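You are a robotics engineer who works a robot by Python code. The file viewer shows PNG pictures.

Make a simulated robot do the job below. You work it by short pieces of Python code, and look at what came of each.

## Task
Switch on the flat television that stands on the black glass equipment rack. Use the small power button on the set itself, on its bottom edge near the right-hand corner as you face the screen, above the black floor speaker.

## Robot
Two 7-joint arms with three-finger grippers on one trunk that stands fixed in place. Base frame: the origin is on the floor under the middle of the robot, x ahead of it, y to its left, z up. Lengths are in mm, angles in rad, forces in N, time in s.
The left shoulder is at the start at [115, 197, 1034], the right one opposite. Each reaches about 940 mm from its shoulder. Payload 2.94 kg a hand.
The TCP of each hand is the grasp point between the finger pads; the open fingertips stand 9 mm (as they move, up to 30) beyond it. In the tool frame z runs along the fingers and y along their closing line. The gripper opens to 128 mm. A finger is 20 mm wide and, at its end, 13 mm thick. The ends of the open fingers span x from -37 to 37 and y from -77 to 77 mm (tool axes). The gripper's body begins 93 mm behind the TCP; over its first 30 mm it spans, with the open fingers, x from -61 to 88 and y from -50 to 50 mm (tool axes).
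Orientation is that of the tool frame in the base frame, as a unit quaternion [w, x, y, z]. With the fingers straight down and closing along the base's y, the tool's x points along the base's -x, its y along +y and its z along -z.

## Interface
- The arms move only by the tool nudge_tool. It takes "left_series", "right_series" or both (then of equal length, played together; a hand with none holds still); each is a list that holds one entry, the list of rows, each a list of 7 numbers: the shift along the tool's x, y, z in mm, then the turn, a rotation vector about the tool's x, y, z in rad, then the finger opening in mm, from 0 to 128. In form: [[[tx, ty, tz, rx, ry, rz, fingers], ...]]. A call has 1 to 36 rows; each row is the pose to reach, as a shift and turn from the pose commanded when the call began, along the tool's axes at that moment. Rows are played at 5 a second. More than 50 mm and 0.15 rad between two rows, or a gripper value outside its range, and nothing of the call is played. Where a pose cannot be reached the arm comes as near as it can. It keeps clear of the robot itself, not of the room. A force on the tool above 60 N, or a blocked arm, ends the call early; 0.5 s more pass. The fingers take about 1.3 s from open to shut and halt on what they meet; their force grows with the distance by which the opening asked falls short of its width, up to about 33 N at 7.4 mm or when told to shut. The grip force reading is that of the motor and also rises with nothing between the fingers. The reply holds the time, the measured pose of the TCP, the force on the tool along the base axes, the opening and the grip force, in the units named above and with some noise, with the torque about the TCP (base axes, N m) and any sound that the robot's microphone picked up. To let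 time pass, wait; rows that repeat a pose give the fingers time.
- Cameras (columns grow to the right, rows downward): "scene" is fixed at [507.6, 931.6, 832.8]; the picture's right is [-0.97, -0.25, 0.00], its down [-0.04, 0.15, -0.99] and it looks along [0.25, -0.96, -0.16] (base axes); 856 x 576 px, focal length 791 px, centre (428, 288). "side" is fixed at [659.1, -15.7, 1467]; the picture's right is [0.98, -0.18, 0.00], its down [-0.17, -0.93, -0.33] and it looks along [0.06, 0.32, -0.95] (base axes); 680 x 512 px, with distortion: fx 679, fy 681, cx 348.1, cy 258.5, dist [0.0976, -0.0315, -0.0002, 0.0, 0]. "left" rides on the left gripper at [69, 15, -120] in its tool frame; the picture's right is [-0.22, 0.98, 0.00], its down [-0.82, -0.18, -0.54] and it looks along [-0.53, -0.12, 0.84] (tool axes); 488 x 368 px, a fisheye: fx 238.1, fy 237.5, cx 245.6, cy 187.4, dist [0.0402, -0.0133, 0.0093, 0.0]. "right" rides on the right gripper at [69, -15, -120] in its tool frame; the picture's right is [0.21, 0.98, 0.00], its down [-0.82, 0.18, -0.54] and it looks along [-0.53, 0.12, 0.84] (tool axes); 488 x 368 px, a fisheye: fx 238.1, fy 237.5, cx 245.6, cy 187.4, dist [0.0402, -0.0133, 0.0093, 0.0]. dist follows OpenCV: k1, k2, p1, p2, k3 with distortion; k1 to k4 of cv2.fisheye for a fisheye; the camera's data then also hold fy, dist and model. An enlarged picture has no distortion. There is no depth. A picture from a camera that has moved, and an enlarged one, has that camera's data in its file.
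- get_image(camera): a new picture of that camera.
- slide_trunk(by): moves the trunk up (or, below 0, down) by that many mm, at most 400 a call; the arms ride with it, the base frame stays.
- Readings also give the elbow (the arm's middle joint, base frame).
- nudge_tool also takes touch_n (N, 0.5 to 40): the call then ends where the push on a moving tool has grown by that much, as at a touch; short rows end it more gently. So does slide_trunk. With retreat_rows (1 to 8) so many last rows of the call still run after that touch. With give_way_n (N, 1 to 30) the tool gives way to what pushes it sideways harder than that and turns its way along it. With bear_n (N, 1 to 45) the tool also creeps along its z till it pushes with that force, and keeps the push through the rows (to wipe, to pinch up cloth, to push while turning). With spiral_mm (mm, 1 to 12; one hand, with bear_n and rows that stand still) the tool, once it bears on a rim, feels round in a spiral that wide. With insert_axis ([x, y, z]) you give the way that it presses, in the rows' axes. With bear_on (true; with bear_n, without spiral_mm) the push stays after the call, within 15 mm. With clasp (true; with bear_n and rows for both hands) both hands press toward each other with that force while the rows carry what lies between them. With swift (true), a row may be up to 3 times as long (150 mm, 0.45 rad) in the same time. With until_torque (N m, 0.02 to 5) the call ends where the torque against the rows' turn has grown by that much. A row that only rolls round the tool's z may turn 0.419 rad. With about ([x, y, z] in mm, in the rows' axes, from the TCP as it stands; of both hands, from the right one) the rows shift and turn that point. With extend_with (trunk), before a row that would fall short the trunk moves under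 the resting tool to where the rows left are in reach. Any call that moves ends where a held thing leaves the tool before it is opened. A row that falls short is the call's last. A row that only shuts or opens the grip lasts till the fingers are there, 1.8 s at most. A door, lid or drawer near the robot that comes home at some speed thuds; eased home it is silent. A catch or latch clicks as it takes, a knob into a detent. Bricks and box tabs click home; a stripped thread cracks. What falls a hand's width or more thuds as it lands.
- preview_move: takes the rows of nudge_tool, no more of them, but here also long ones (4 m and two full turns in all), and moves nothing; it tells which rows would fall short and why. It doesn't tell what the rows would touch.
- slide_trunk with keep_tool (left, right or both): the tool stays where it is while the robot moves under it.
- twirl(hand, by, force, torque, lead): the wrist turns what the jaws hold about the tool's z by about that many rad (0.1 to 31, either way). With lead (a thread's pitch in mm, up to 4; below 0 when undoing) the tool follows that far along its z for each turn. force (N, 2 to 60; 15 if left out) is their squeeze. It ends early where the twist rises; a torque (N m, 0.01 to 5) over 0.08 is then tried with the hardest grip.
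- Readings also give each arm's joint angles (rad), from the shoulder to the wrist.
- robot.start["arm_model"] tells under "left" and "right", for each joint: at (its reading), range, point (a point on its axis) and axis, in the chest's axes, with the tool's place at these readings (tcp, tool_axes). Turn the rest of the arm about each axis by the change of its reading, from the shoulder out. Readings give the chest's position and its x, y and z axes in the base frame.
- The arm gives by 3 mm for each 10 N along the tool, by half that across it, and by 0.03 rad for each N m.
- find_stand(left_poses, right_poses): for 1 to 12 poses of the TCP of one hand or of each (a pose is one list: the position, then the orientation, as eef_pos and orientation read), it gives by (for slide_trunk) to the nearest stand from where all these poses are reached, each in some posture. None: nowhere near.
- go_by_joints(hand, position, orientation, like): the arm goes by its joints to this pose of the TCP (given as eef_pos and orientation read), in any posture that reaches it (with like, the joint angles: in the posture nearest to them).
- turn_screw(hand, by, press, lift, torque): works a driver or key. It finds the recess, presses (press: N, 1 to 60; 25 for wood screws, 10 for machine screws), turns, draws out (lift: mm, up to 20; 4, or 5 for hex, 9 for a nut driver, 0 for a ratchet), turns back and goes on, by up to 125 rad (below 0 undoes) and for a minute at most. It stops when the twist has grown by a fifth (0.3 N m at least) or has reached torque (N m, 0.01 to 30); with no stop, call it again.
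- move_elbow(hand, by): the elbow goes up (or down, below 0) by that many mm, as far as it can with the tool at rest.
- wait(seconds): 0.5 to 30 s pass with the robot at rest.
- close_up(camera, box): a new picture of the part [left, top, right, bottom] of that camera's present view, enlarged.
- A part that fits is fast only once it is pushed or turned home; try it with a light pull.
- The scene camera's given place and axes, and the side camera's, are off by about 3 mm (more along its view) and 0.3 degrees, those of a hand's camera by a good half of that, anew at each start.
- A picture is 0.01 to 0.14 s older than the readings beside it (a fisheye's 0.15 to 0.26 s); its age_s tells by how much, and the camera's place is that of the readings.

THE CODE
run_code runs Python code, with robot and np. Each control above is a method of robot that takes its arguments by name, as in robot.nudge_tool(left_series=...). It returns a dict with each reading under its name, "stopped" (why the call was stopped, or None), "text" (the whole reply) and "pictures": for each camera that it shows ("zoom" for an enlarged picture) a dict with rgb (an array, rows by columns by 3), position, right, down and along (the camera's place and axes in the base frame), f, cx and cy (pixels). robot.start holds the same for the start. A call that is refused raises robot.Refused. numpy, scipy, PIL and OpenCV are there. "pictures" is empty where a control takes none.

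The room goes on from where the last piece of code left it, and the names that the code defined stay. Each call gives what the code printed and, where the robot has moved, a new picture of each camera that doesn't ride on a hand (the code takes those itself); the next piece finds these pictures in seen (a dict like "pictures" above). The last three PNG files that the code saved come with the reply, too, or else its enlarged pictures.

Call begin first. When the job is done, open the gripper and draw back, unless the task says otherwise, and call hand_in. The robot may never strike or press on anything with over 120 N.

Request:
begin()

```text
The code runs in /workdir/runs/start0.
time_s: 0.0
left_eef_pos: [498.5, 350.5, 799.3]
left_orientation: [0.0, -0.001, 1.0, 0.0]
left_wrist_force: [0.8, -0.5, 0.0]
left_torque: [0.0, 0.0, 0.02]
left_width: 127.8
left_grip_force: 0.0
left_joint angles: [0.784, 1.421, 0.042, 2.066, 1.457, -1.806, 0.702]
left_elbow: [231.1, 537.9, 961.6]
right_eef_pos: [649.8, -163.0, 793.7]
right_orientation: [-0.001, 0.0, 1.0, 0.0]
right_wrist_force: [-0.4, 0.0, -0.3]
right_torque: [-0.02, 0.03, -0.02]
right_width: 127.9
right_grip_force: 0.0
right_joint angles: [1.569, 0.97, -0.614, 1.648, 1.246, -1.901, 0.859]
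right_elbow: [417.1, -388.2, 932.8]
trunk travel left (down, up): [-250.0, 297.0]
chest position: [84.1, 0.3, 1049.7]
chest axes: [[0.7985, 0.0003, -0.602], [-0.0004, 1.0, 0.0], [0.602, 0.0002, 0.7985]]
at 0 s; pictures: scene, side
```

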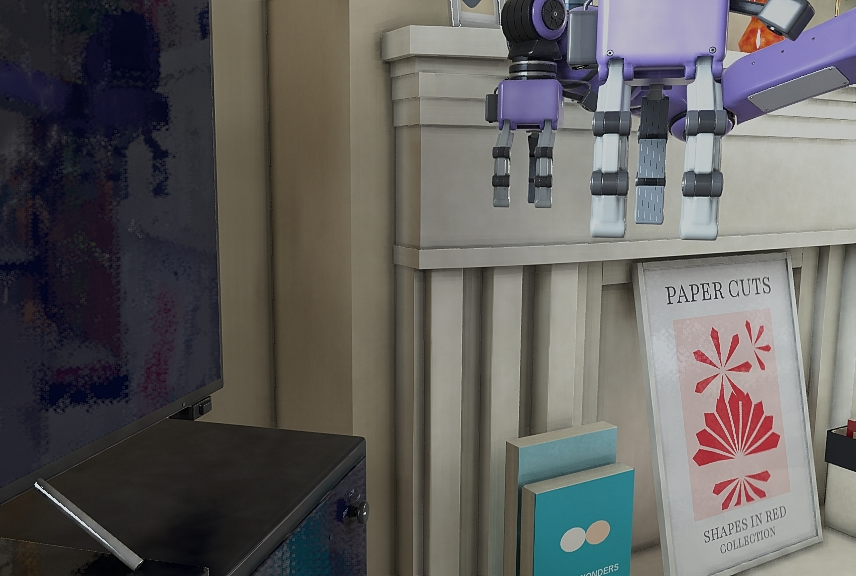

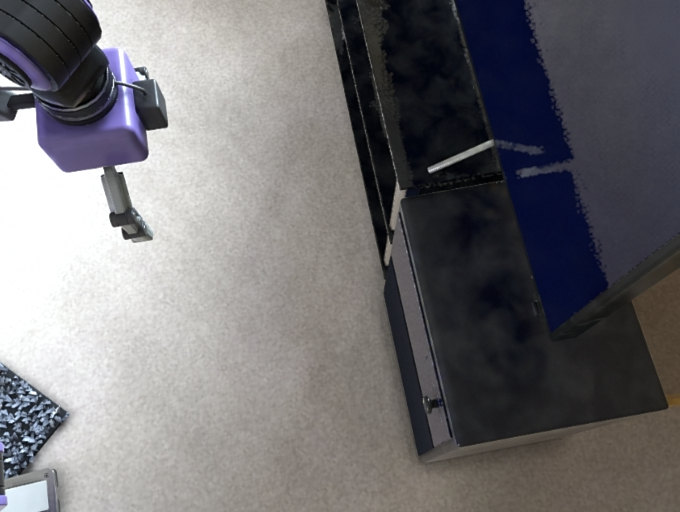

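```python
from PIL import Image
import cv2
print(robot.start.keys())
print(robot.start['arm_model'])
def save(p,name,scale=1):
    im=Image.fromarray(np.asarray(p['rgb']).astype(np.uint8))
    if scale!=1: im=im.resize((int(im.width*scale),int(im.height*scale)),Image.LANCZOS)
    im.save(name)
z1=robot.close_up(camera='scene',box=[140,350,260,440]); print(z1['text'])
z2=robot.close_up(camera='side',box=[480,260,600,350]); print(z2['text'])
r=robot.get_image(camera='right'); print(r['text'])
print({k:v for k,v in z1['pictures']['zoom'].items() if k!='rgb'})
save(z1['pictures']['zoom'],'a.png');save(z2['pictures']['zoom'],'b.png');save(r['pictures']['right'],'c.png',2)
```

```text
dict_keys(['stopped', 'text', 'time_s', 'left_eef_pos', 'left_orientation', 'left_wrist_force', 'left_torque', 'left_width', 'left_grip_force', 'left_joint angles', 'left_elbow', 'right_eef_pos', 'right_orientation', 'right_wrist_force', 'right_torque', 'right_width', 'right_grip_force', 'right_joint angles', 'right_elbow', 'trunk travel left (down, up)', 'chest position', 'chest axes', 'pictures', 'arm_model'])
{'left': {'at': [0.784, 1.42, 0.04224, 2.06595, 1.45718, -1.80676, 0.70127], 'range': [[-1.15192, 2.96706], [-0.40143, 2.56563], [-2.56563, 2.56563], [0.03491, 2.51327], [-2.86234, 2.86234], [-2.00713, 2.00713], [-3.00197, 3.00197]], 'point': [[20.0, 125.6, 0.0], [35.2, 196.7, 6.0], [68.8, 300.6, 2.9], [168.5, 536.7, 17.6], [235.7, 492.5, 95.5], [339.1, 349.2, 240.4], [372.3, 349.2, 196.5]], 'axis': [[0.0, -0.9553, -0.2955], [0.7081, -0.2087, 0.6746], [-0.3076, -0.9511, 0.0287], [0.665, -0.2364, -0.7085], [-0.4526, 0.627, -0.6341], [-0.5149, -0.7643, -0.3882], [-0.602, 0.0, 0.7985]], 'slides': [False, False, False, False, False, False, False], 'tcp': [482.4, 349.2, 50.3], 'tool_axes': [[-0.7985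, -0.0005, -0.602], [-0.0004, 1.0, -0.0003], [0.602, 0.0, -0.7985]]}, 'right': {'at': [1.56957, 0.97005, -0.61488, 1.64672, 1.24547, -1.90049, 0.85888], 'range': [[-1.15192, 2.96706], [-0.40143, 2.56563], [-2.56563, 2.56563], [0.03491, 2.51327], [-2.86234, 2.86234], [-2.00713, 2.00713], [-3.00197, 3.00197]], 'point': [[20.0, -125.6, 0.0], [41.6, -192.2, 20.6], [127.2, -257.0, 40.5], [338.1, -387.2, 107.2], [395.5, -327.1, 182.3], [463.8, -163.4, 326.3], [496.9, -163.4, 282.4]], 'axis': [[0.0, -0.9553, 0.2955], [-0.0013, -0.2955, -0.9553], [0.7838, -0.5935, 0.1826], [-0.5065, -0.441, 0.7409], [0.2987, 0.7164, 0.6306], [0.6046, -0.6533, 0.4558], [0.6019, -0.0001, -0.7986]], 'slides': [False, False, False, False, False, False, False], 'tcp': [607.0, -163.4, 136.3], 'tool_axes': [[-0.7986, 0.0, -0.6019], [0.0001, 1.0, -0.0001], [0.6019, -0.0001, -0.7986]]}}
6.40 times; it has an f, cx and cy of its own
5.75 times; it has an f, cx and cy of its own
taken
{'position': array([507.6, 931.6, 832.8]), 'right': array([-0.9674, -0.2532,  0.    ]), 'down': array([-0.0395,  0.151 , -0.9877]), 'along': array([ 0.2501, -0.9556, -0.1561]), 'f': 5064.2, 'cx': 1887.2, 'cy': -396.8, 'age_s': 0.084}
at 0 s; pictures: a.png, b.png, c.png
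```

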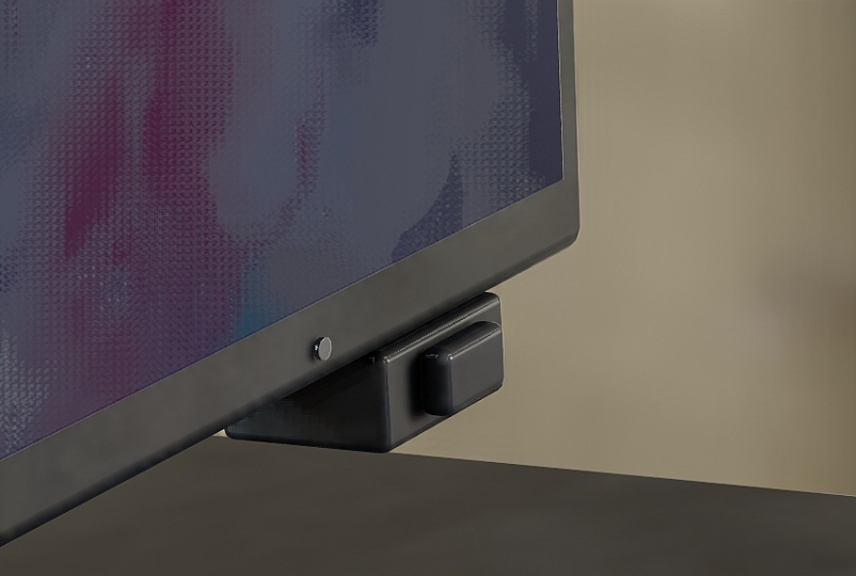

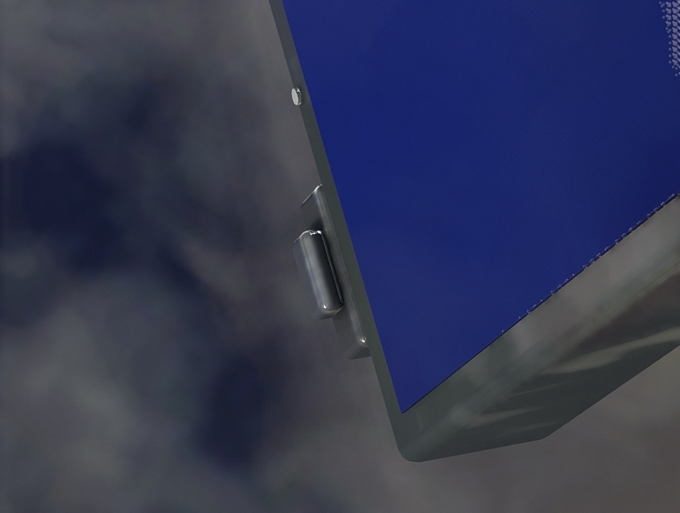

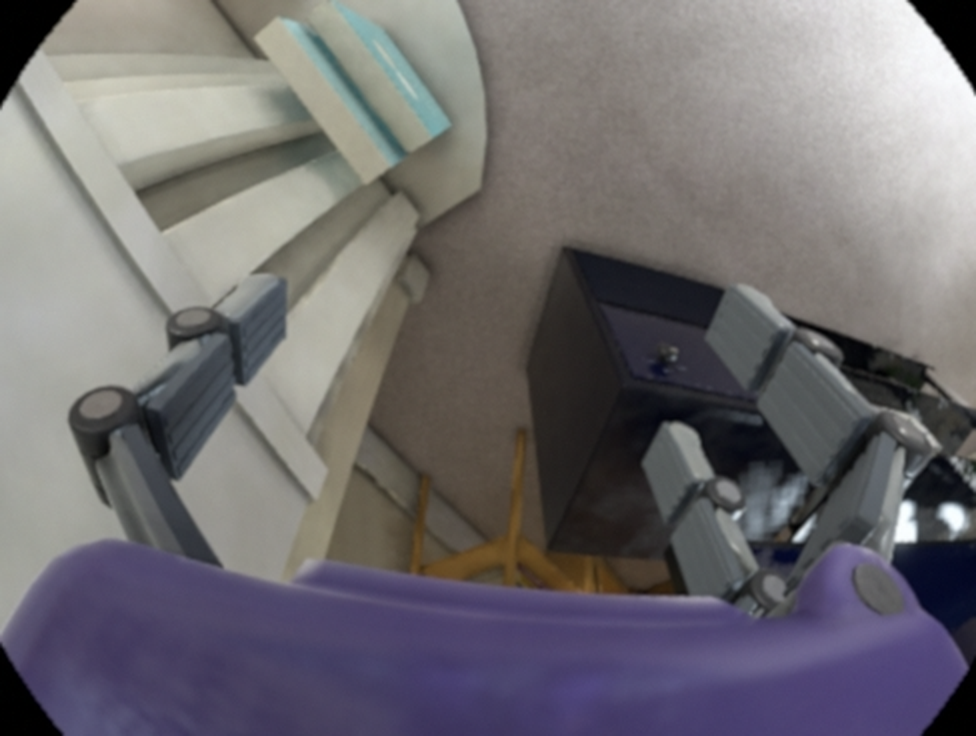

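```python
def ray(p,u,v):
    d=np.array(p['along'])+(u-p['cx'])/p['f']*np.array(p['right'])+(v-p['cy'])/p.get('fy',p['f'])*np.array(p['down'])
    return np.array(p['position'],float),d/np.linalg.norm(d)
def tri(rs):
    A=np.zeros((3,3));b=np.zeros(3)
    for o,d in rs:
        M=np.eye(3)-np.outer(d,d);A+=M;b+=M@o
    x=np.linalg.solve(A,b)
    return x,[round(float(np.linalg.norm(np.cross(x-o,d))),1) for o,d in rs]
Z1=z1['pictures']['zoom'];Z2=z2['pictures']['zoom']
print(Z1['rgb'].shape,Z2['rgb'].shape)
for n,a,b in [('led',(324,348),(295,97)),('btn top left',(447,357),(301,235)),('btn top right',(500,326),(323,314)),('screen corner',(563,179),(402,412)),('housing TL',(386,360),(320,187)),('housing TR',(498,297),(364,343)),('housing BL',(389,451),(301,205)),('btn BL',(451,414),(293,244))]:
    print(n,tri([ray(Z1,*a),ray(Z2,*b)]))
S=robot.start['pictures']['scene'];D=robot.start['pictures']['side']
print({k:v for k,v in D.items() if k!='rgb'})
def rayd(p,u,v):
    K=np.array([[p['f'],0,p['cx']],[0,p.get('fy',p['f']),p['cy']],[0,0,1.]])
    pt=np.array([[[u,v]]],float)
    if 'dist' in p and p['dist'] is not None:
        if 'fish' in str(p.get('model')): q=cv2.fisheye.undistortPoints(pt,K,np.array(p['dist'],float))
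        else: q=cv2.undistortPoints(pt,K,np.array(p['dist'],float))
        x,y=q[0,0]
    else: x,y=(u-p['cx'])/p['f'],(v-p['cy'])/p['f']
    d=np.array(p['along'])+x*np.array(p['right'])+y*np.array(p['down'])
    return np.array(p['position'],float),d/np.linalg.norm(d)
print('foot top',tri([rayd(S,39,484),rayd(D,493,143)]))
print('foot tip',tri([rayd(S,139,565),rayd(D,429,171)]))
print('speaker corner',tri([rayd(S,365,438),rayd(D,456,444)]))
print('knob',tri([rayd(S,364,511),rayd(D,427,405)]))
l=robot.get_image(camera='left'); save(l['pictures']['left'],'c.png',2)
```

```text
(576, 856, 3) (513, 680, 3)
led (array([959.07412706, 214.40866502, 579.23632417]), [3.5, 3.5])
btn top left (array([954.85556763, 183.51831016, 568.65586281]), [3.6, 3.6])
btn top right (array([955.36289434, 164.11337312, 568.21302273]), [4.1, 4.1])
screen corner (array([959.99554657, 134.25519967, 586.69695843]), [3.1, 3.1])
housing TL (array([961.20178364, 193.41584316, 570.80441329]), [3.0, 3.0])
housing TR (array([961.6366372 , 154.8254303 , 570.44994231]), [3.5, 3.5])
housing BL (array([961.02237395, 193.68568097, 554.79314036]), [3.2, 3.2])
btn BL (array([955.08732639, 183.63538616, 558.70541053]), [3.1, 3.1])
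{'position': array([ 659.1,  -15.7, 1467. ]), 'right': array([ 0.983 , -0.1838,  0.    ]), 'down': array([-0.1738, -0.9294, -0.3256]), 'along': array([ 0.0598,  0.32  , -0.9455]), 'f': 679.0, 'cx': 348.1, 'cy': 258.5, 'fy': 681.0, 'dist': array([ 0.0976, -0.0315, -0.0002,  0.    ,  0.    ]), 'model': 'radial', 'age_s': 0.063}
foot top (array([960.2089059 , 424.72855145, 575.91397438]), [3.9, 3.9])
foot tip (array([871.73257597, 424.62175684, 518.26857767]), [4.2, 4.2])
speaker corner (array([822.55970421,  23.67171563, 488.75145627]), [4.9, 4.9])
knob (array([803.1570569 ,  88.24775846, 422.20538294]), [4.0, 4.0])
at 0 s; pictures: c.png
```

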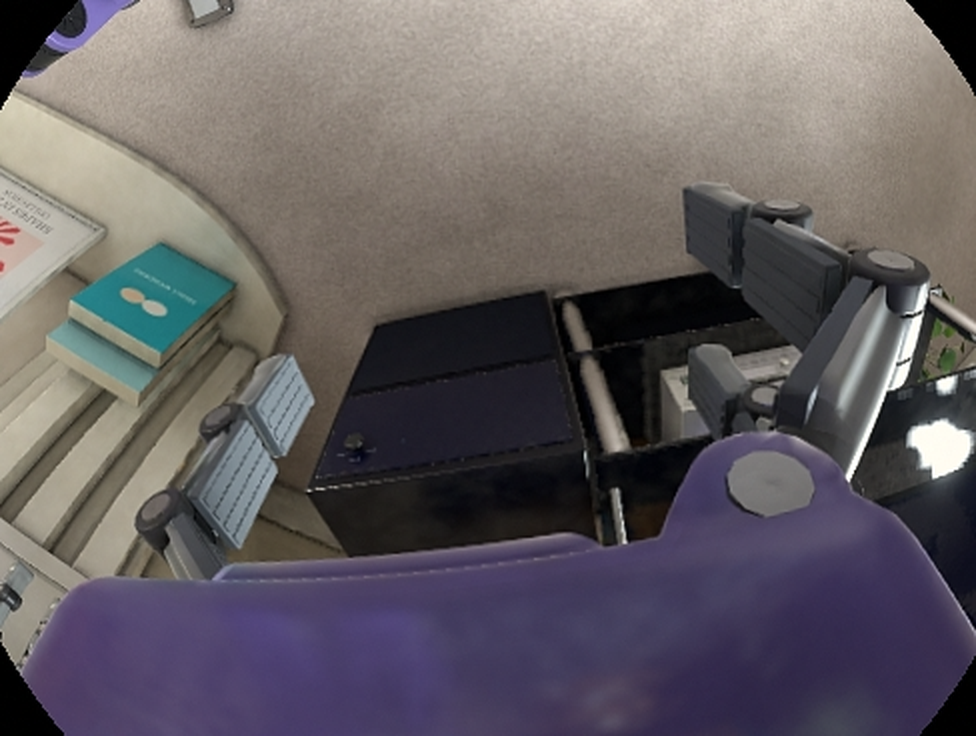

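```python
from scipy.spatial.transform import Rotation as Rot
def q_of(R):
    x,y,z,w=Rot.from_matrix(R).as_quat(); return [float(w),float(x),float(y),float(z)]
def R_of(q): return Rot.from_quat([q[1],q[2],q[3],q[0]]).as_matrix()
def Rp(p,s=-1):
    z=np.array([np.cos(p),0,-np.sin(p)]);x=np.array([0,s,0.]);return np.column_stack([x,np.cross(z,x),z])
for deg in (10,15,20,30):
  for s in (-1,1):
    R=Rp(np.radians(deg),s)
    poses=[list(map(float,p))+q_of(R) for p in ([945,174,562],[850,174,580],[750,174,640])]
    try: print(deg,s,'L',robot.find_stand(left_poses=poses)['text'])
    except Exception as e: print(e)
    try: print(deg,s,'R',robot.find_stand(right_poses=poses)['text'])
    except Exception as e: print(e)
r=robot.nudge_tool(left_series=[[[0,0,0,0,0,0,0]]*2]);print(r['text'])
z=robot.close_up(camera='scene',box=[560,120,760,270]);save(z['pictures']['zoom'],'a.png')
```

```text
10 -1 L by: -200.0
10 -1 R by: None
10 1 L by: -200.0
10 1 R by: None
15 -1 L by: -200.0
15 -1 R by: None
15 1 L by: -200.0
15 1 R by: None
20 -1 L by: -200.0
20 -1 R by: None
20 1 L by: -200.0
20 1 R by: None
30 -1 L by: -200.0
30 -1 R by: None
30 1 L by: -200.0
30 1 R by: None
time_s: 5.3
left_eef_pos: [498.7, 350.3, 799.2]
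left_orientation: [0.0, 0.0, 1.0, 0.0]
left_wrist_force: [-0.2, -1.4, 0.6]
left_mean force: [0.09, -0.04, 0.01]
left_torque: [0.01, -0.03, 0.0]
left_width: 0.0
left_grip_force: 0.1
left_joint angles: [0.784, 1.421, 0.042, 2.066, 1.457, -1.806, 0.702]
left_elbow: [227.0, 534.9, 958.3]
right_eef_pos: [649.7, -163.2, 793.7]
right_orientation: [-0.001, 0.0, 1.0, 0.0]
right_wrist_force: [-0.8, 0.3, 0.8]
right_mean force: [0.0, 0.05, -0.06]
right_torque: [-0.02, 0.01, 0.02]
right_width: 127.9
right_grip_force: 0.1
right_joint angles: [1.569, 0.97, -0.614, 1.648, 1.246, -1.901, 0.859]
right_elbow: [417.1, -388.2, 932.8]
left joints allow a turn about the tool's z of: [3.665, -2.269]
trunk travel left (down, up): [-250.0, 297.0]
chest position: [84.1, 0.3, 1049.7]
chest axes: [[0.7985, 0.0, -0.602], [0.0, 1.0, 0.0], [0.602, 0.0, 0.7985]]
at 5 s; pictures: scene, side, a.png
```

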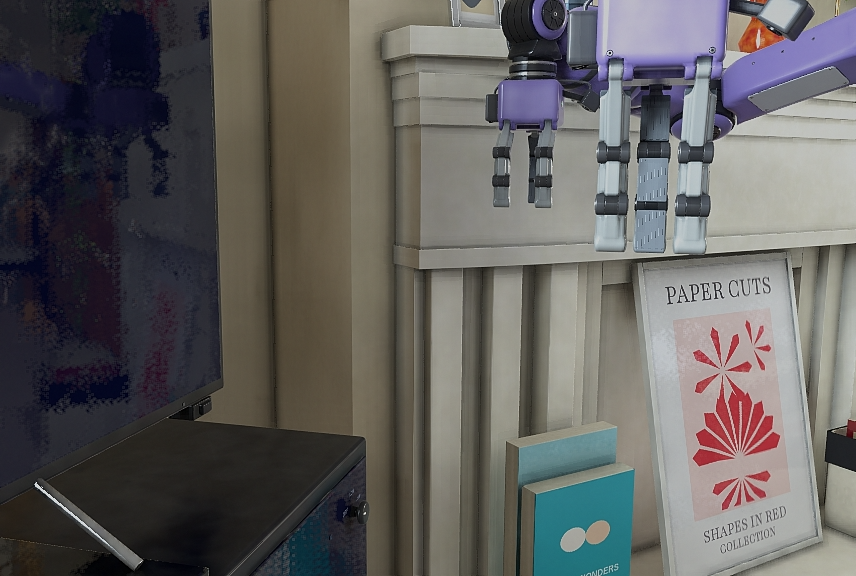

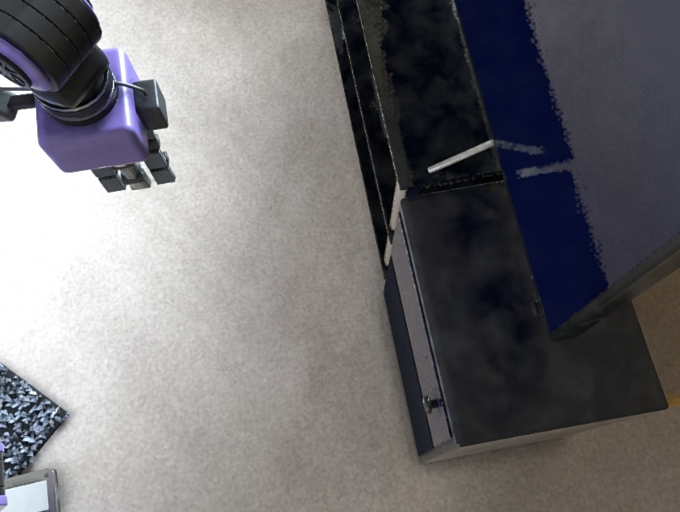

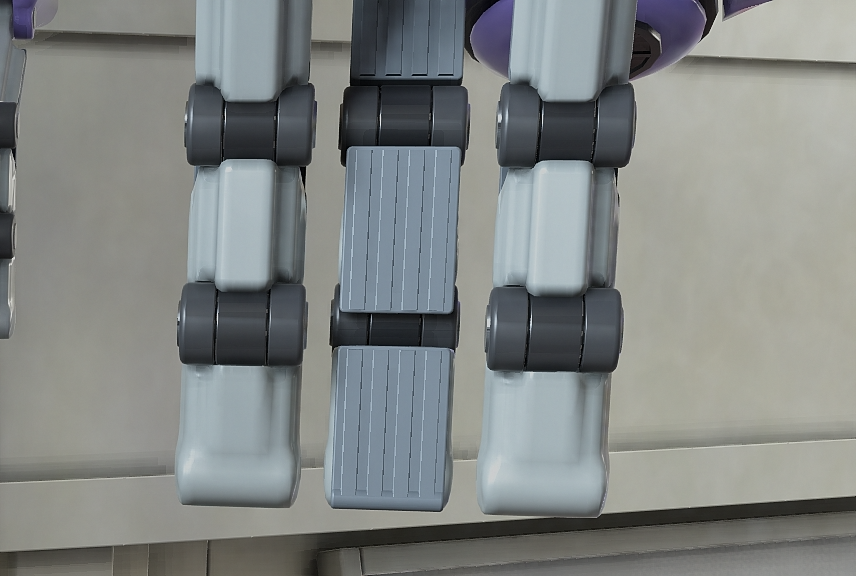

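```python
Zf=z['pictures']['zoom']
def hit(r,ax,val):
    o,d=r; return o+d*(val-o[ax])/d[ax]
print('thumb tip',hit(ray(Zf,388,510),1,350.3), hit(ray(Zf,330,500),1,350.3), hit(ray(Zf,447,500),1,350.3))
RR=robot.get_image(camera='right')['pictures']['right']; LL=l['pictures']['left']
print(RR.get('model'))
print('ledge',tri([rayd(S,419,250),rayd(RR,326/2,470/2)]))
print('book front top left',tri([rayd(S,535,493),rayd(RR,449/2,126/2),rayd(LL,160/2,362/2)]))
print('book back top left',tri([rayd(S,519,447),rayd(RR,404/2,156/2),rayd(LL,156/2,385/2)]))
o,d=rayd(RR,20,30);
P,_=tri([rayd(S,419,250),rayd(RR,326/2,470/2)])
print(hit(rayd(RR,50/2,65/2),2,P[2]), hit(rayd(S,850,231),2,P[2]))
print('frame corner', tri([rayd(S,637,262),rayd(S,637,262.1)])[0] if 0 else '')
save(RR,'a.png',2)
save(robot.get_image(camera='left')['pictures']['left'],'b.png',2)
```

```text
thumb tip [496.88006651 350.3        769.68404968] [507.34132653 350.3        771.25458601] [486.49544878 350.3        771.83231447]
fisheye
ledge (array([ 823.68074183, -238.60765913,  695.95675613]), [6.2, 6.2])
book front top left (array([ 634.48373708, -220.75020868,  346.36843201]), [12.8, 15.0, 17.3])
book back top left (array([ 667.05466102, -251.19699092,  385.60717486]), [7.9, 10.9, 12.1])
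[ 575.08735829 -420.88428726  695.95675613] [  84.00523864 -842.72959813  695.95675613]
frame corner
at 8 s; pictures: a.png, b.png
```

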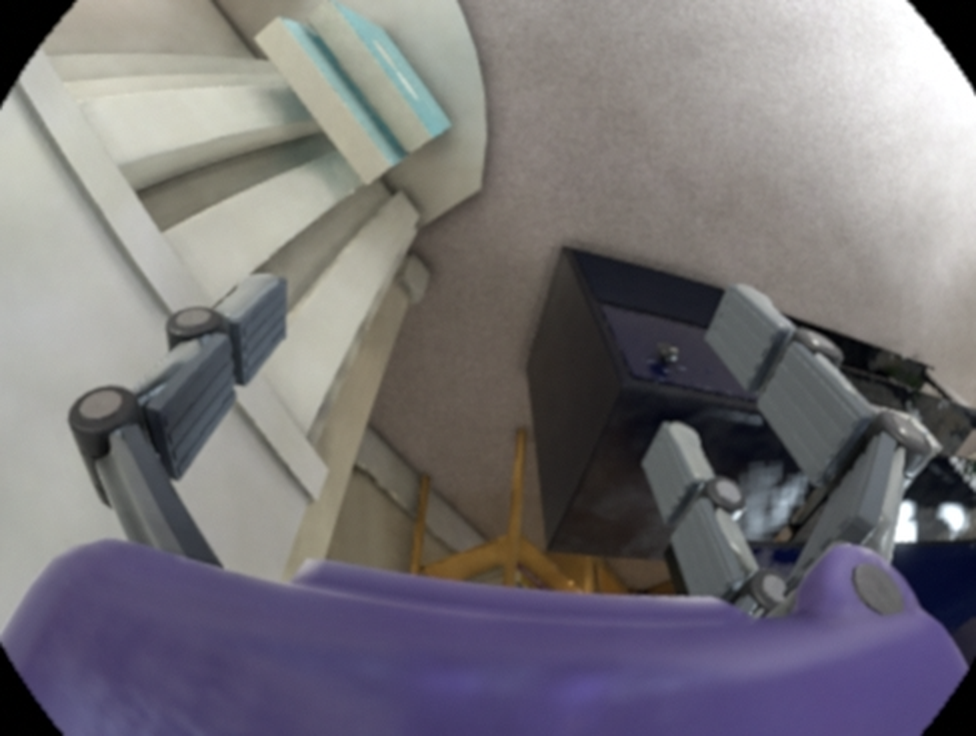

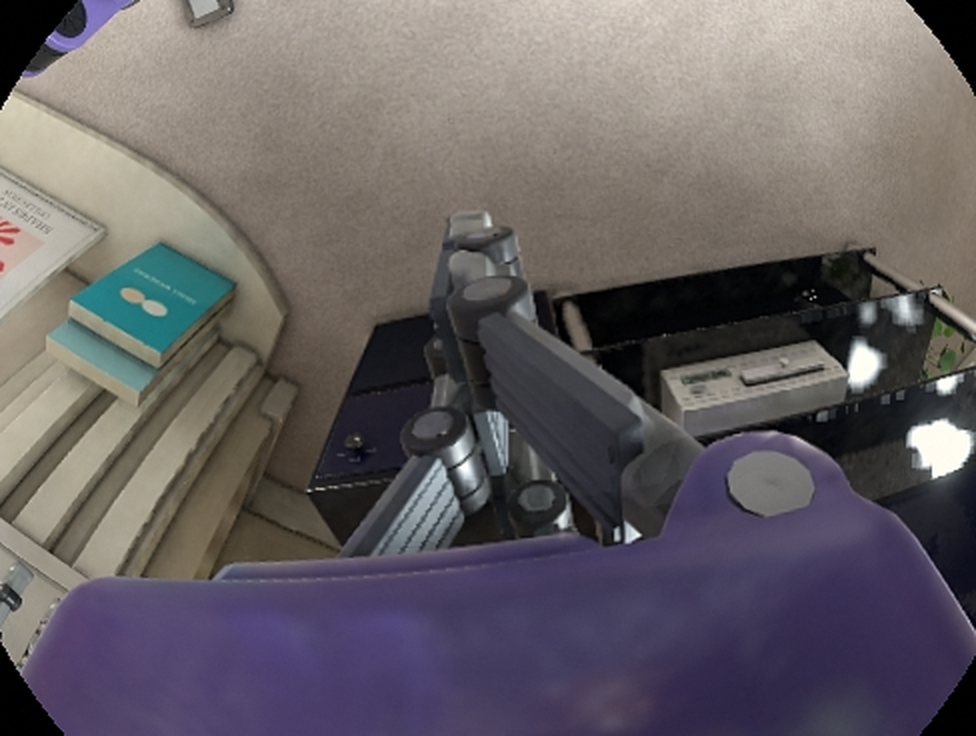

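```python
cmd={'left':(np.array([498.5,350.5,799.3]),R_of([0,0,1,0])),'right':(np.array([649.8,-163.0,793.7]),R_of([0,0,1,0]))}
def rows_to(hand,P,R,w,step=30,astep=0.1,hold=0):
    P0,R0=cmd[hand]
    t=R0.T@(np.array(P,float)-P0); rv=Rot.from_matrix(R0.T@R).as_rotvec()
    n=int(max(1,np.ceil(np.linalg.norm(t)/step),np.ceil(np.linalg.norm(rv)/astep)))
    rows=[[float(v) for v in list(t*k/n)+list(rv*k/n)+[w]] for k in range(1,n+1)]
    return rows+[rows[-1]]*hold
def brief(r,hand):
    print(r['stopped'],'pos',r[hand+'_eef_pos'],'q',r[hand+'_orientation'],'F',r[hand+'_wrist_force'],'elbow',r[hand+'_elbow'],'J',r[hand+'_joint angles'])
def move(hand,P,R,w,step=30,astep=0.1,hold=0,**kw):
    rows=rows_to(hand,P,R,w,step,astep,hold)
    r=robot.nudge_tool(**{hand+'_series':[rows]},**kw)
    cmd[hand]=(np.array(P,float),R) if not r['stopped'] else (np.array(r[hand+'_eef_pos']),R_of(r[hand+'_orientation']))
    brief(r,hand);return r
def dfire(p): return (p[0]-824)*-0.62+(p[1]+239)*0.78
r=move('right',[520,-130,800],cmd['right'][1],128)
print(dfire(r['right_elbow']))
for i in range(4):
    if dfire(r['right_elbow'])<130: break
    r=robot.slide_trunk(by=-50)
    brief(r,'right');brief(r,'left');print(dfire(r['right_elbow']),r['chest position'])
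    if r['stopped']:break
print(r['text'])
```

```text
None pos [517.9, -131.0, 799.2] q [0.001, -0.001, 1.0, -0.001] F [0.1, -0.7, 0.0] elbow [389.1, -437.8, 980.0] J [1.599, 1.182, -0.81, 2.135, 1.463, -1.761, 1.274]
114.57399999999996
time_s: 11.2
left_eef_pos: [498.7, 350.2, 799.1]
left_orientation: [0.0, 0.0, 1.0, 0.0]
left_wrist_force: [-0.2, 0.6, -0.4]
left_torque: [0.01, 0.02, 0.0]
left_width: 0.0
left_grip_force: 0.1
left_joint angles: [0.784, 1.419, 0.042, 2.066, 1.456, -1.806, 0.702]
left_elbow: [227.4, 538.0, 962.3]
right_eef_pos: [517.9, -131.0, 799.2]
right_orientation: [0.001, -0.001, 1.0, -0.001]
right_wrist_force: [0.1, -0.7, 0.0]
right_torque: [-0.01, 0.01, -0.01]
right_width: 127.9
right_grip_force: 0.0
right_joint angles: [1.599, 1.182, -0.81, 2.135, 1.463, -1.761, 1.274]
right_elbow: [389.1, -437.8, 980.0]
right joints allow a turn about the tool's z of: [1.745, -4.189]
trunk travel left (down, up): [-250.0, 297.0]
chest position: [84.1, 0.3, 1050.1]
chest axes: [[0.7987, 0.0, -0.6018], [0.0, 1.0, 0.0], [0.6018, 0.0, 0.7987]]
at 11 s; pictures: scene, side
```

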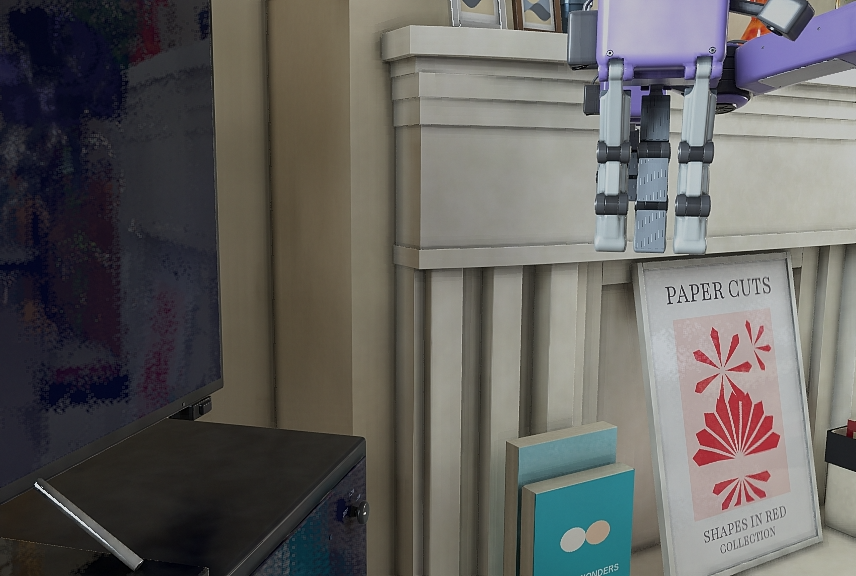

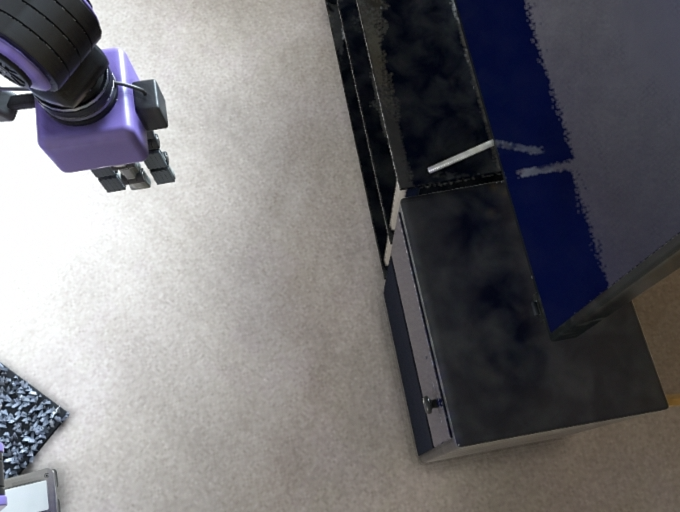

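```python
r=robot.move_elbow(hand='right',by=-150);brief(r,'right');print(dfire(r['right_elbow']));print(r['text'])
```

```text
None pos [519.1, -132.6, 800.3] q [0.0, 0.0, 1.0, 0.002] F [0.0, 0.9, -0.3] elbow [387.2, -409.5, 902.3] J [1.407, 0.997, -0.515, 2.122, 1.342, -2.007, 1.223]
137.82600000000002
time_s: 14.1
left_eef_pos: [498.8, 350.2, 799.2]
left_orientation: [0.0, 0.0, 1.0, 0.0]
left_wrist_force: [0.2, -0.2, -0.9]
left_torque: [0.03, 0.03, 0.03]
left_width: 0.0
left_grip_force: 0.1
left_joint angles: [0.784, 1.419, 0.042, 2.066, 1.456, -1.806, 0.702]
left_elbow: [227.4, 538.0, 962.3]
right_eef_pos: [519.1, -132.6, 800.3]
right_orientation: [0.0, 0.0, 1.0, 0.002]
right_wrist_force: [0.0, 0.9, -0.3]
right_torque: [-0.01, 0.04, 0.02]
right_width: 127.9
right_grip_force: 0.1
right_joint angles: [1.407, 0.997, -0.515, 2.122, 1.342, -2.007, 1.223]
right_elbow: [387.2, -409.5, 902.3]
right hand out of reach, approached as far as the arm can: row 1
trunk travel left (down, up): [-250.0, 297.0]
chest position: [84.2, 0.3, 1050.2]
chest axes: [[0.7986, -0.0001, -0.6018], [0.0001, 1.0, 0.0], [0.6018, 0.0, 0.7986]]
at 14 s; pictures: scene, side
```

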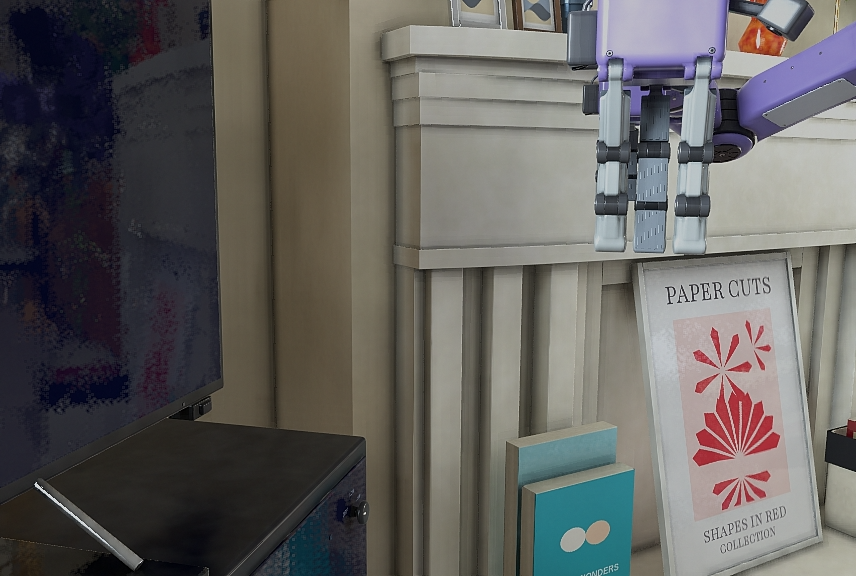

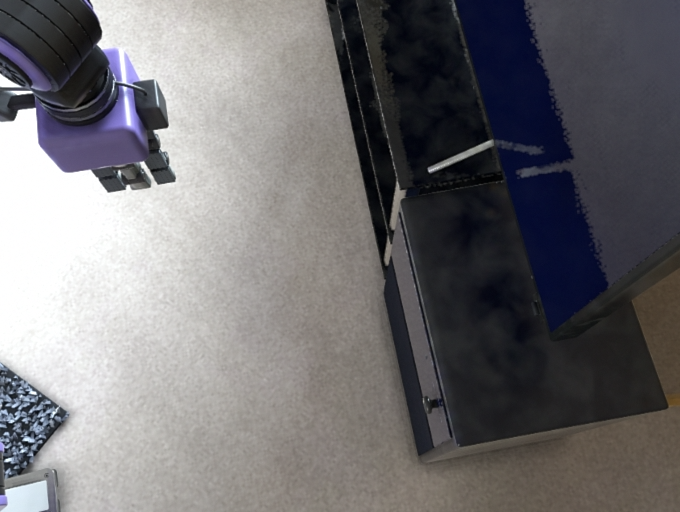

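```python
cmd['right']=(np.array(r['right_eef_pos']),R_of(r['right_orientation']))
Rd=R_of([0,0,1,0])
for k in range(1,5):
    a=np.radians(10*k)
    R=Rot.from_rotvec([0,-a,0]).as_matrix()@Rd
    P=np.array([520,-132,800])+k/4*np.array([90,20,-30])
    r=move('right',P,R,128);print(dfire(r['right_elbow']))
    if r['stopped'] or dfire(r['right_elbow'])<125:break
r=robot.move_elbow(hand='right',by=-100);brief(r,'right');print(dfire(r['right_elbow']))
```

```text
None pos [544.4, -125.2, 791.4] q [0.085, 0.001, 0.996, -0.003] F [0.3, -1.6, 0.7] elbow [385.6, -423.4, 930.6] J [1.463, 1.077, -0.66, 2.171, 1.211, -1.84, 1.248]
127.976
None pos [565.3, -119.7, 783.6] q [0.173, 0.0, 0.985, -0.002] F [-0.9, 0.9, 0.1] elbow [383.0, -432.4, 937.3] J [1.475, 1.115, -0.75, 2.231, 1.035, -1.721, 1.286]
122.56800000000004
None pos [565.8, -120.1, 783.2] q [0.172, 0.0, 0.985, -0.001] F [-1.4, 1.1, -0.9] elbow [365.7, -386.2, 840.3] J [1.265, 0.857, -0.431, 2.217, 0.846, -1.986, 1.08]
169.33000000000004
at 19 s; pictures: scene, side
```

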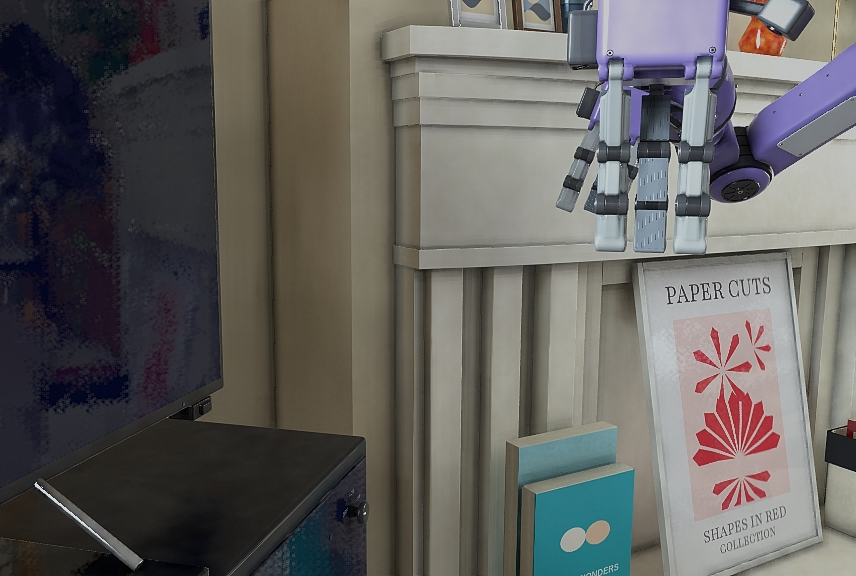

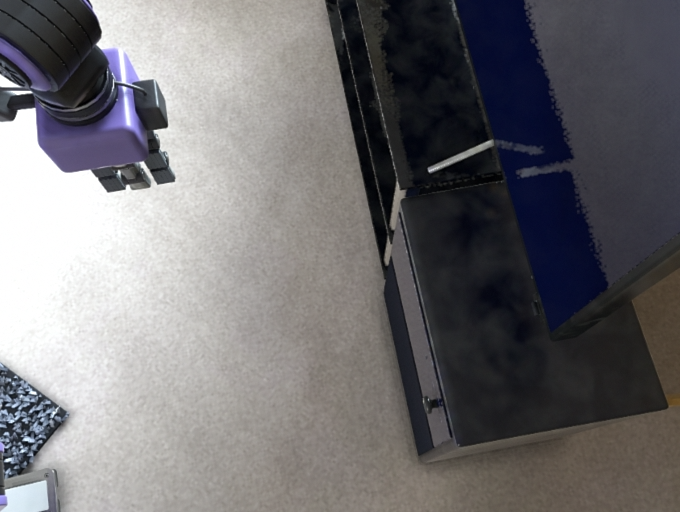

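```python
low=0
for i in range(8):
    r=robot.slide_trunk(by=-25);low+=25
    brief(r,'right');print(low,dfire(r['right_elbow']),r['chest position'],r['left_eef_pos'],r['left_elbow'])
    if r['stopped'] or dfire(r['right_elbow'])<135:break
print(r['text'])
```

```text
None pos [566.6, -119.8, 760.3] q [0.173, 0.0, 0.985, -0.002] F [-0.8, -0.5, 0.7] elbow [369.4, -385.9, 811.9] J [1.269, 0.845, -0.408, 2.232, 0.831, -2.011, 1.072]
25 167.27000000000004 [89.2, -0.1, 1024.3] [497.9, 349.9, 775.6] [222.8, 543.2, 979.5]
None pos [566.3, -119.4, 734.9] q [0.173, 0.0, 0.985, -0.002] F [-0.2, 0.2, -1.3] elbow [374.6, -390.3, 787.3] J [1.295, 0.867, -0.415, 2.258, 0.85, -2.012, 1.101]
50 160.61399999999998 [97.1, -0.4, 998.7] [498.7, 348.8, 750.4] [226.5, 548.9, 986.9]
None pos [566.4, -120.8, 709.8] q [0.173, 0.0, 0.985, -0.002] F [0.2, 0.2, 0.9] elbow [379.6, -393.7, 766.7] J [1.314, 0.89, -0.426, 2.279, 0.866, -2.007, 1.127]
75 154.86199999999997 [103.3, 0.2, 975.3] [498.6, 348.6, 725.6] [231.0, 547.4, 977.6]
None pos [565.7, -120.0, 683.8] q [0.173, 0.0, 0.985, -0.002] F [-0.1, -0.9, -0.6] elbow [392.4, -395.4, 739.9] J [1.347, 0.92, -0.433, 2.309, 0.895, -2.012, 1.164]
100 145.6 [111.6, 0.8, 945.6] [499.1, 348.9, 700.0] [229.5, 551.8, 946.0]
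None pos [566.9, -119.8, 659.6] q [0.173, 0.0, 0.985, -0.002] F [0.6, -0.1, 0.1] elbow [402.6, -402.2, 721.8] J [1.382, 0.949, -0.443, 2.34, 0.925, -2.012, 1.204]
125 133.97199999999998 [120.3, -0.5, 917.4] [499.0, 349.0, 675.5] [230.0, 552.0, 908.2]
time_s: 26.2
left_eef_pos: [499.0, 349.0, 675.5]
left_orientation: [0.0, 0.0, 1.0, 0.0]
left_wrist_force: [0.3, -0.1, 0.6]
left_torque: [-0.01, -0.02, 0.01]
left_width: 0.0
left_grip_force: 0.0
left_joint angles: [0.485, 1.667, 0.328, 2.161, 1.604, -1.585, 0.742]
left_elbow: [230.0, 552.0, 908.2]
right_eef_pos: [566.9, -119.8, 659.6]
right_orientation: [0.173, 0.0, 0.985, -0.002]
right_wrist_force: [0.6, -0.1, 0.1]
right_torque: [-0.02, 0.01, -0.01]
right_width: 127.9
right_grip_force: 0.1
right_joint angles: [1.382, 0.949, -0.443, 2.34, 0.925, -2.012, 1.204]
right_elbow: [402.6, -402.2, 721.8]
trunk travel left (down, up): [-125.0, 422.0]
chest position: [120.3, -0.5, 917.4]
chest axes: [[0.7206, 0.0, -0.6933], [0.0, 1.0, 0.0], [0.6933, 0.0, 0.7206]]
at 26 s; pictures: scene, side
```

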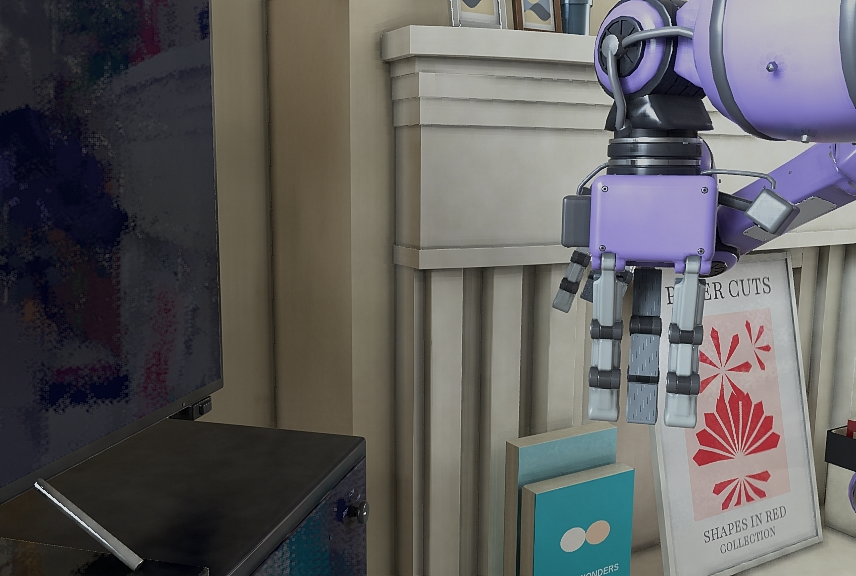

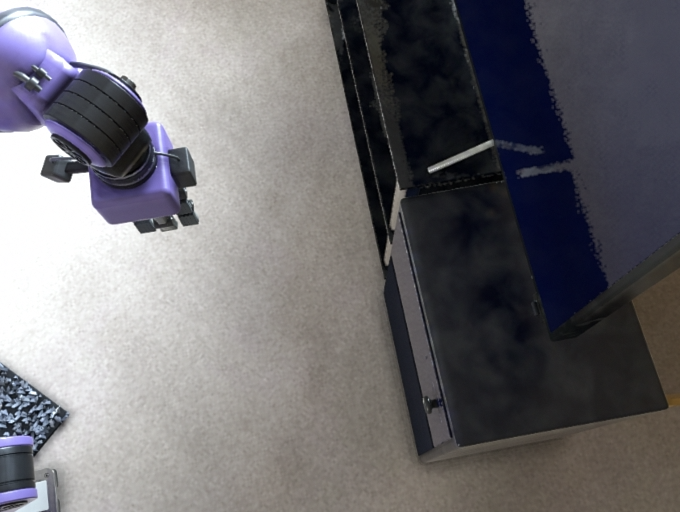

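```python
cmd['right']=(np.array(r['right_eef_pos']),R_of(r['right_orientation']))
for k in range(1,5):
    a=np.radians(20+9*k)
    R=Rot.from_rotvec([0,-a,0]).as_matrix()@Rd
    P=np.array([567,-120,660])+k*np.array([33,8,5])
    r=move('right',P,R,128);print(dfire(r['right_elbow']))
    if r['stopped']:break
    r=robot.move_elbow(hand='right',by=-40);brief(r,'right');print('tuck',dfire(r['right_elbow']))
    if r['stopped'] or dfire(r['right_elbow'])<130:break
```

```text
None pos [602.6, -112.9, 664.0] q [0.248, 0.002, 0.969, 0.0] F [-0.4, -0.1, 0.0] elbow [408.8, -416.5, 751.9] J [1.454, 1.04, -0.592, 2.328, 0.81, -1.841, 1.25]
118.97399999999996
None pos [602.4, -113.2, 664.1] q [0.249, 0.001, 0.969, 0.002] F [0.2, -0.8, 0.3] elbow [398.4, -396.2, 711.2] J [1.368, 0.925, -0.461, 2.327, 0.733, -1.939, 1.138]
tuck 141.25600000000003
None pos [634.0, -104.7, 669.4] q [0.326, -0.002, 0.945, -0.001] F [-0.1, 0.8, 0.0] elbow [403.2, -404.7, 722.4] J [1.398, 0.965, -0.562, 2.318, 0.574, -1.81, 1.155]
131.65
None pos [633.9, -105.1, 669.5] q [0.325, -0.002, 0.946, 0.001] F [0.4, 0.8, 0.7] elbow [389.2, -378.8, 683.5] J [1.323, 0.85, -0.442, 2.314, 0.499, -1.883, 1.026]
tuck 160.532
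None pos [665.5, -96.9, 675.2] q [0.397, -0.001, 0.918, 0.0] F [-0.5, 0.6, 0.4] elbow [391.5, -378.5, 680.1] J [1.319, 0.848, -0.504, 2.281, 0.321, -1.754, 1.023]
159.33999999999997
None pos [666.8, -96.7, 673.3] q [0.397, -0.002, 0.918, 0.001] F [0.3, 0.3, 0.1] elbow [371.7, -349.5, 644.8] J [1.25, 0.717, -0.389, 2.274, 0.237, -1.791, 0.867]
tuck 194.236
None pos [697.9, -88.8, 680.4] q [0.47, 0.0, 0.883, -0.003] F [-0.8, -0.4, -0.1] elbow [371.1, -350.0, 643.6] J [1.243, 0.714, -0.447, 2.22, 0.07, -1.627, 0.883]
194.21800000000002
None pos [697.6, -89.2, 680.6] q [0.47, -0.002, 0.883, -0.001] F [0.3, -0.8, 0.1] elbow [343.6, -294.4, 598.9] J [1.164, 0.518, -0.295, 2.217, -0.03, -1.627, 0.654]
tuck 254.63599999999997
at 35 s; pictures: scene, side
```

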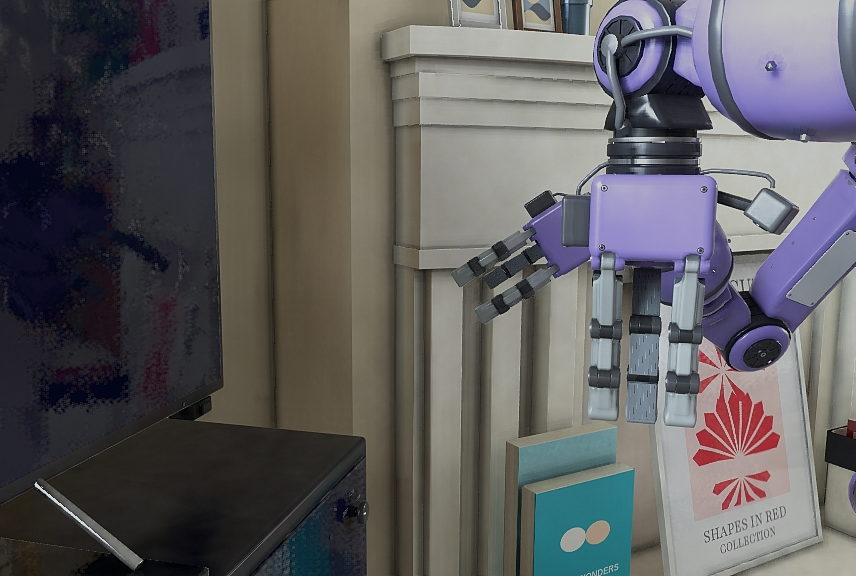

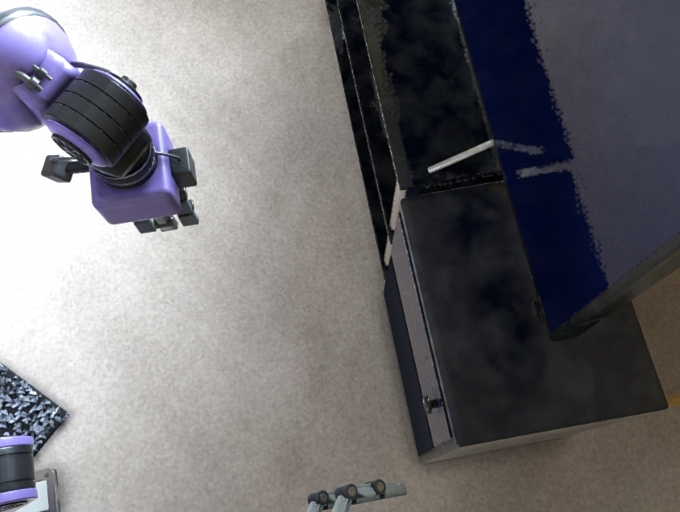

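```python
for i in range(3):
    r=robot.slide_trunk(by=-25);low+=25
    brief(r,'right');print(low,dfire(r['right_elbow']),r['chest position'],r['left_eef_pos'],r['left_elbow'])
    if r['stopped'] or dfire(r['right_elbow'])<150:break
cmd['left']=(np.array(r['left_eef_pos']),R_of(r['left_orientation']))
cmd['right']=(np.array(r['right_eef_pos']),R_of(r['right_orientation']))
def row(hand,P,R,w):
    P0,R0=cmd[hand]
    return [float(v) for v in list(R0.T@(np.array(P,float)-P0))+list(Rot.from_matrix(R0.T@R).as_rotvec())+[w]]
for s in (-1,1):
    R=Rp(np.radians(20),s)
    print(s,robot.preview_move(left_series=[[row('left',P,R,0) for P in ([720,230,640],[850,174,590],[940,174,568])]])['text'])
```

```text
None pos [697.9, -88.8, 656.5] q [0.47, -0.003, 0.883, 0.0] F [0.2, -0.4, -0.2] elbow [314.1, -208.4, 536.1] J [1.126, 0.244, -0.122, 2.244, -0.173, -1.621, 0.347]
150 340.006 [130.3, -0.2, 889.3] [499.7, 349.4, 651.0] [231.5, 553.7, 867.3]
None pos [699.3, -89.5, 630.1] q [0.469, -0.001, 0.883, 0.003] F [0.1, -0.7, 0.1] elbow [298.0, -155.6, 503.2] J [1.121, 0.075, -0.028, 2.267, -0.255, -1.593, 0.169]
175 391.172 [136.2, -0.6, 862.4] [498.8, 348.8, 626.2] [232.6, 556.7, 831.3]
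None pos [698.9, -87.6, 606.4] q [0.468, -0.001, 0.884, 0.003] F [-1.0, 0.0, 0.3] elbow [287.2, -121.5, 482.4] J [1.119, -0.026, 0.019, 2.286, -0.304, -1.569, 0.068]
200 424.466 [144.3, -0.1, 839.3] [499.1, 349.0, 600.4] [236.2, 555.9, 801.8]
-1 every row is in reach
1 every row is in reach
at 40 s; pictures: scene, side
```

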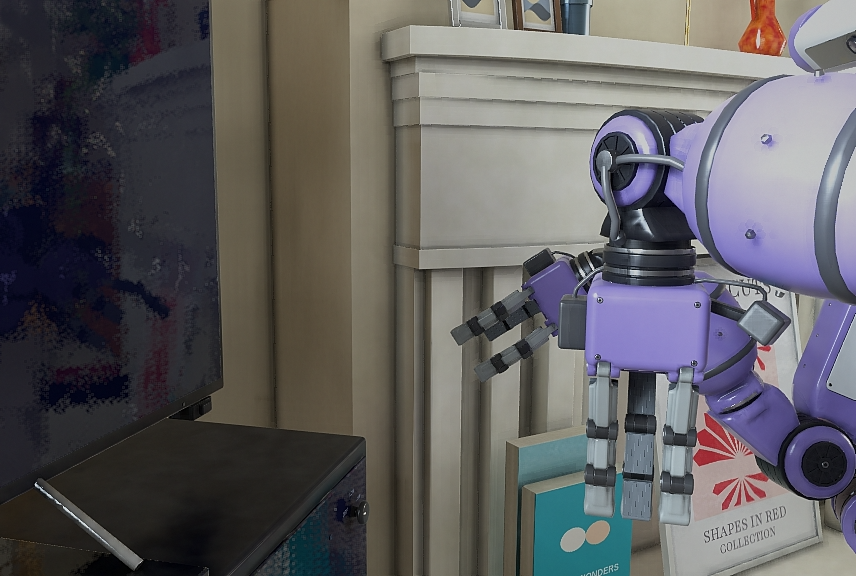

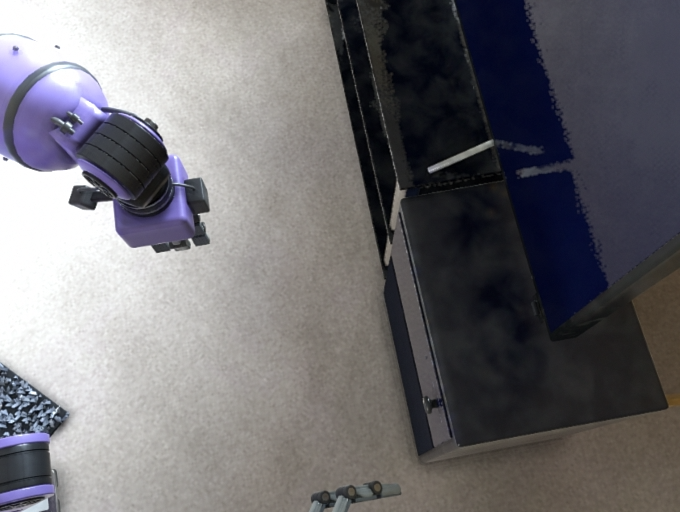

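```python
RP=Rp(np.radians(20),-1)
r=move('left',[720,230,640],RP,0,astep=0.08,hold=1);print(r['text'])
save(robot.get_image(camera='left')['pictures']['left'],'a.png',2)
```

```text
None pos [720.4, 230.8, 639.7] q [0.407, -0.578, 0.579, -0.405] F [-0.1, -0.7, 0.4] elbow [276.8, 404.3, 530.2] J [0.908, 0.756, 0.054, 2.327, 0.126, -1.225, 2.178]
time_s: 47.1
left_eef_pos: [720.4, 230.8, 639.7]
left_orientation: [0.407, -0.578, 0.579, -0.405]
left_wrist_force: [-0.1, -0.7, 0.4]
left_torque: [0.0, 0.01, 0.01]
left_width: 0.0
left_grip_force: 0.0
left_joint angles: [0.908, 0.756, 0.054, 2.327, 0.126, -1.225, 2.178]
left_elbow: [276.8, 404.3, 530.2]
right_eef_pos: [699.1, -87.8, 606.0]
right_orientation: [0.468, 0.0, 0.884, 0.001]
right_wrist_force: [0.3, -0.1, 0.5]
right_torque: [0.0, 0.02, 0.0]
right_width: 127.9
right_grip_force: 0.0
right_joint angles: [1.121, -0.026, 0.019, 2.286, -0.305, -1.573, 0.068]
right_elbow: [290.1, -118.2, 477.6]
left joints allow a turn about the tool's z of: [6.283, -2.094]
trunk travel left (down, up): [-50.0, 497.0]
chest position: [144.9, -0.5, 839.9]
chest axes: [[0.6793, 0.0, -0.7339], [0.0, 1.0, 0.0], [0.7339, 0.0, 0.6793]]
at 47 s; pictures: scene, side, a.png
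```

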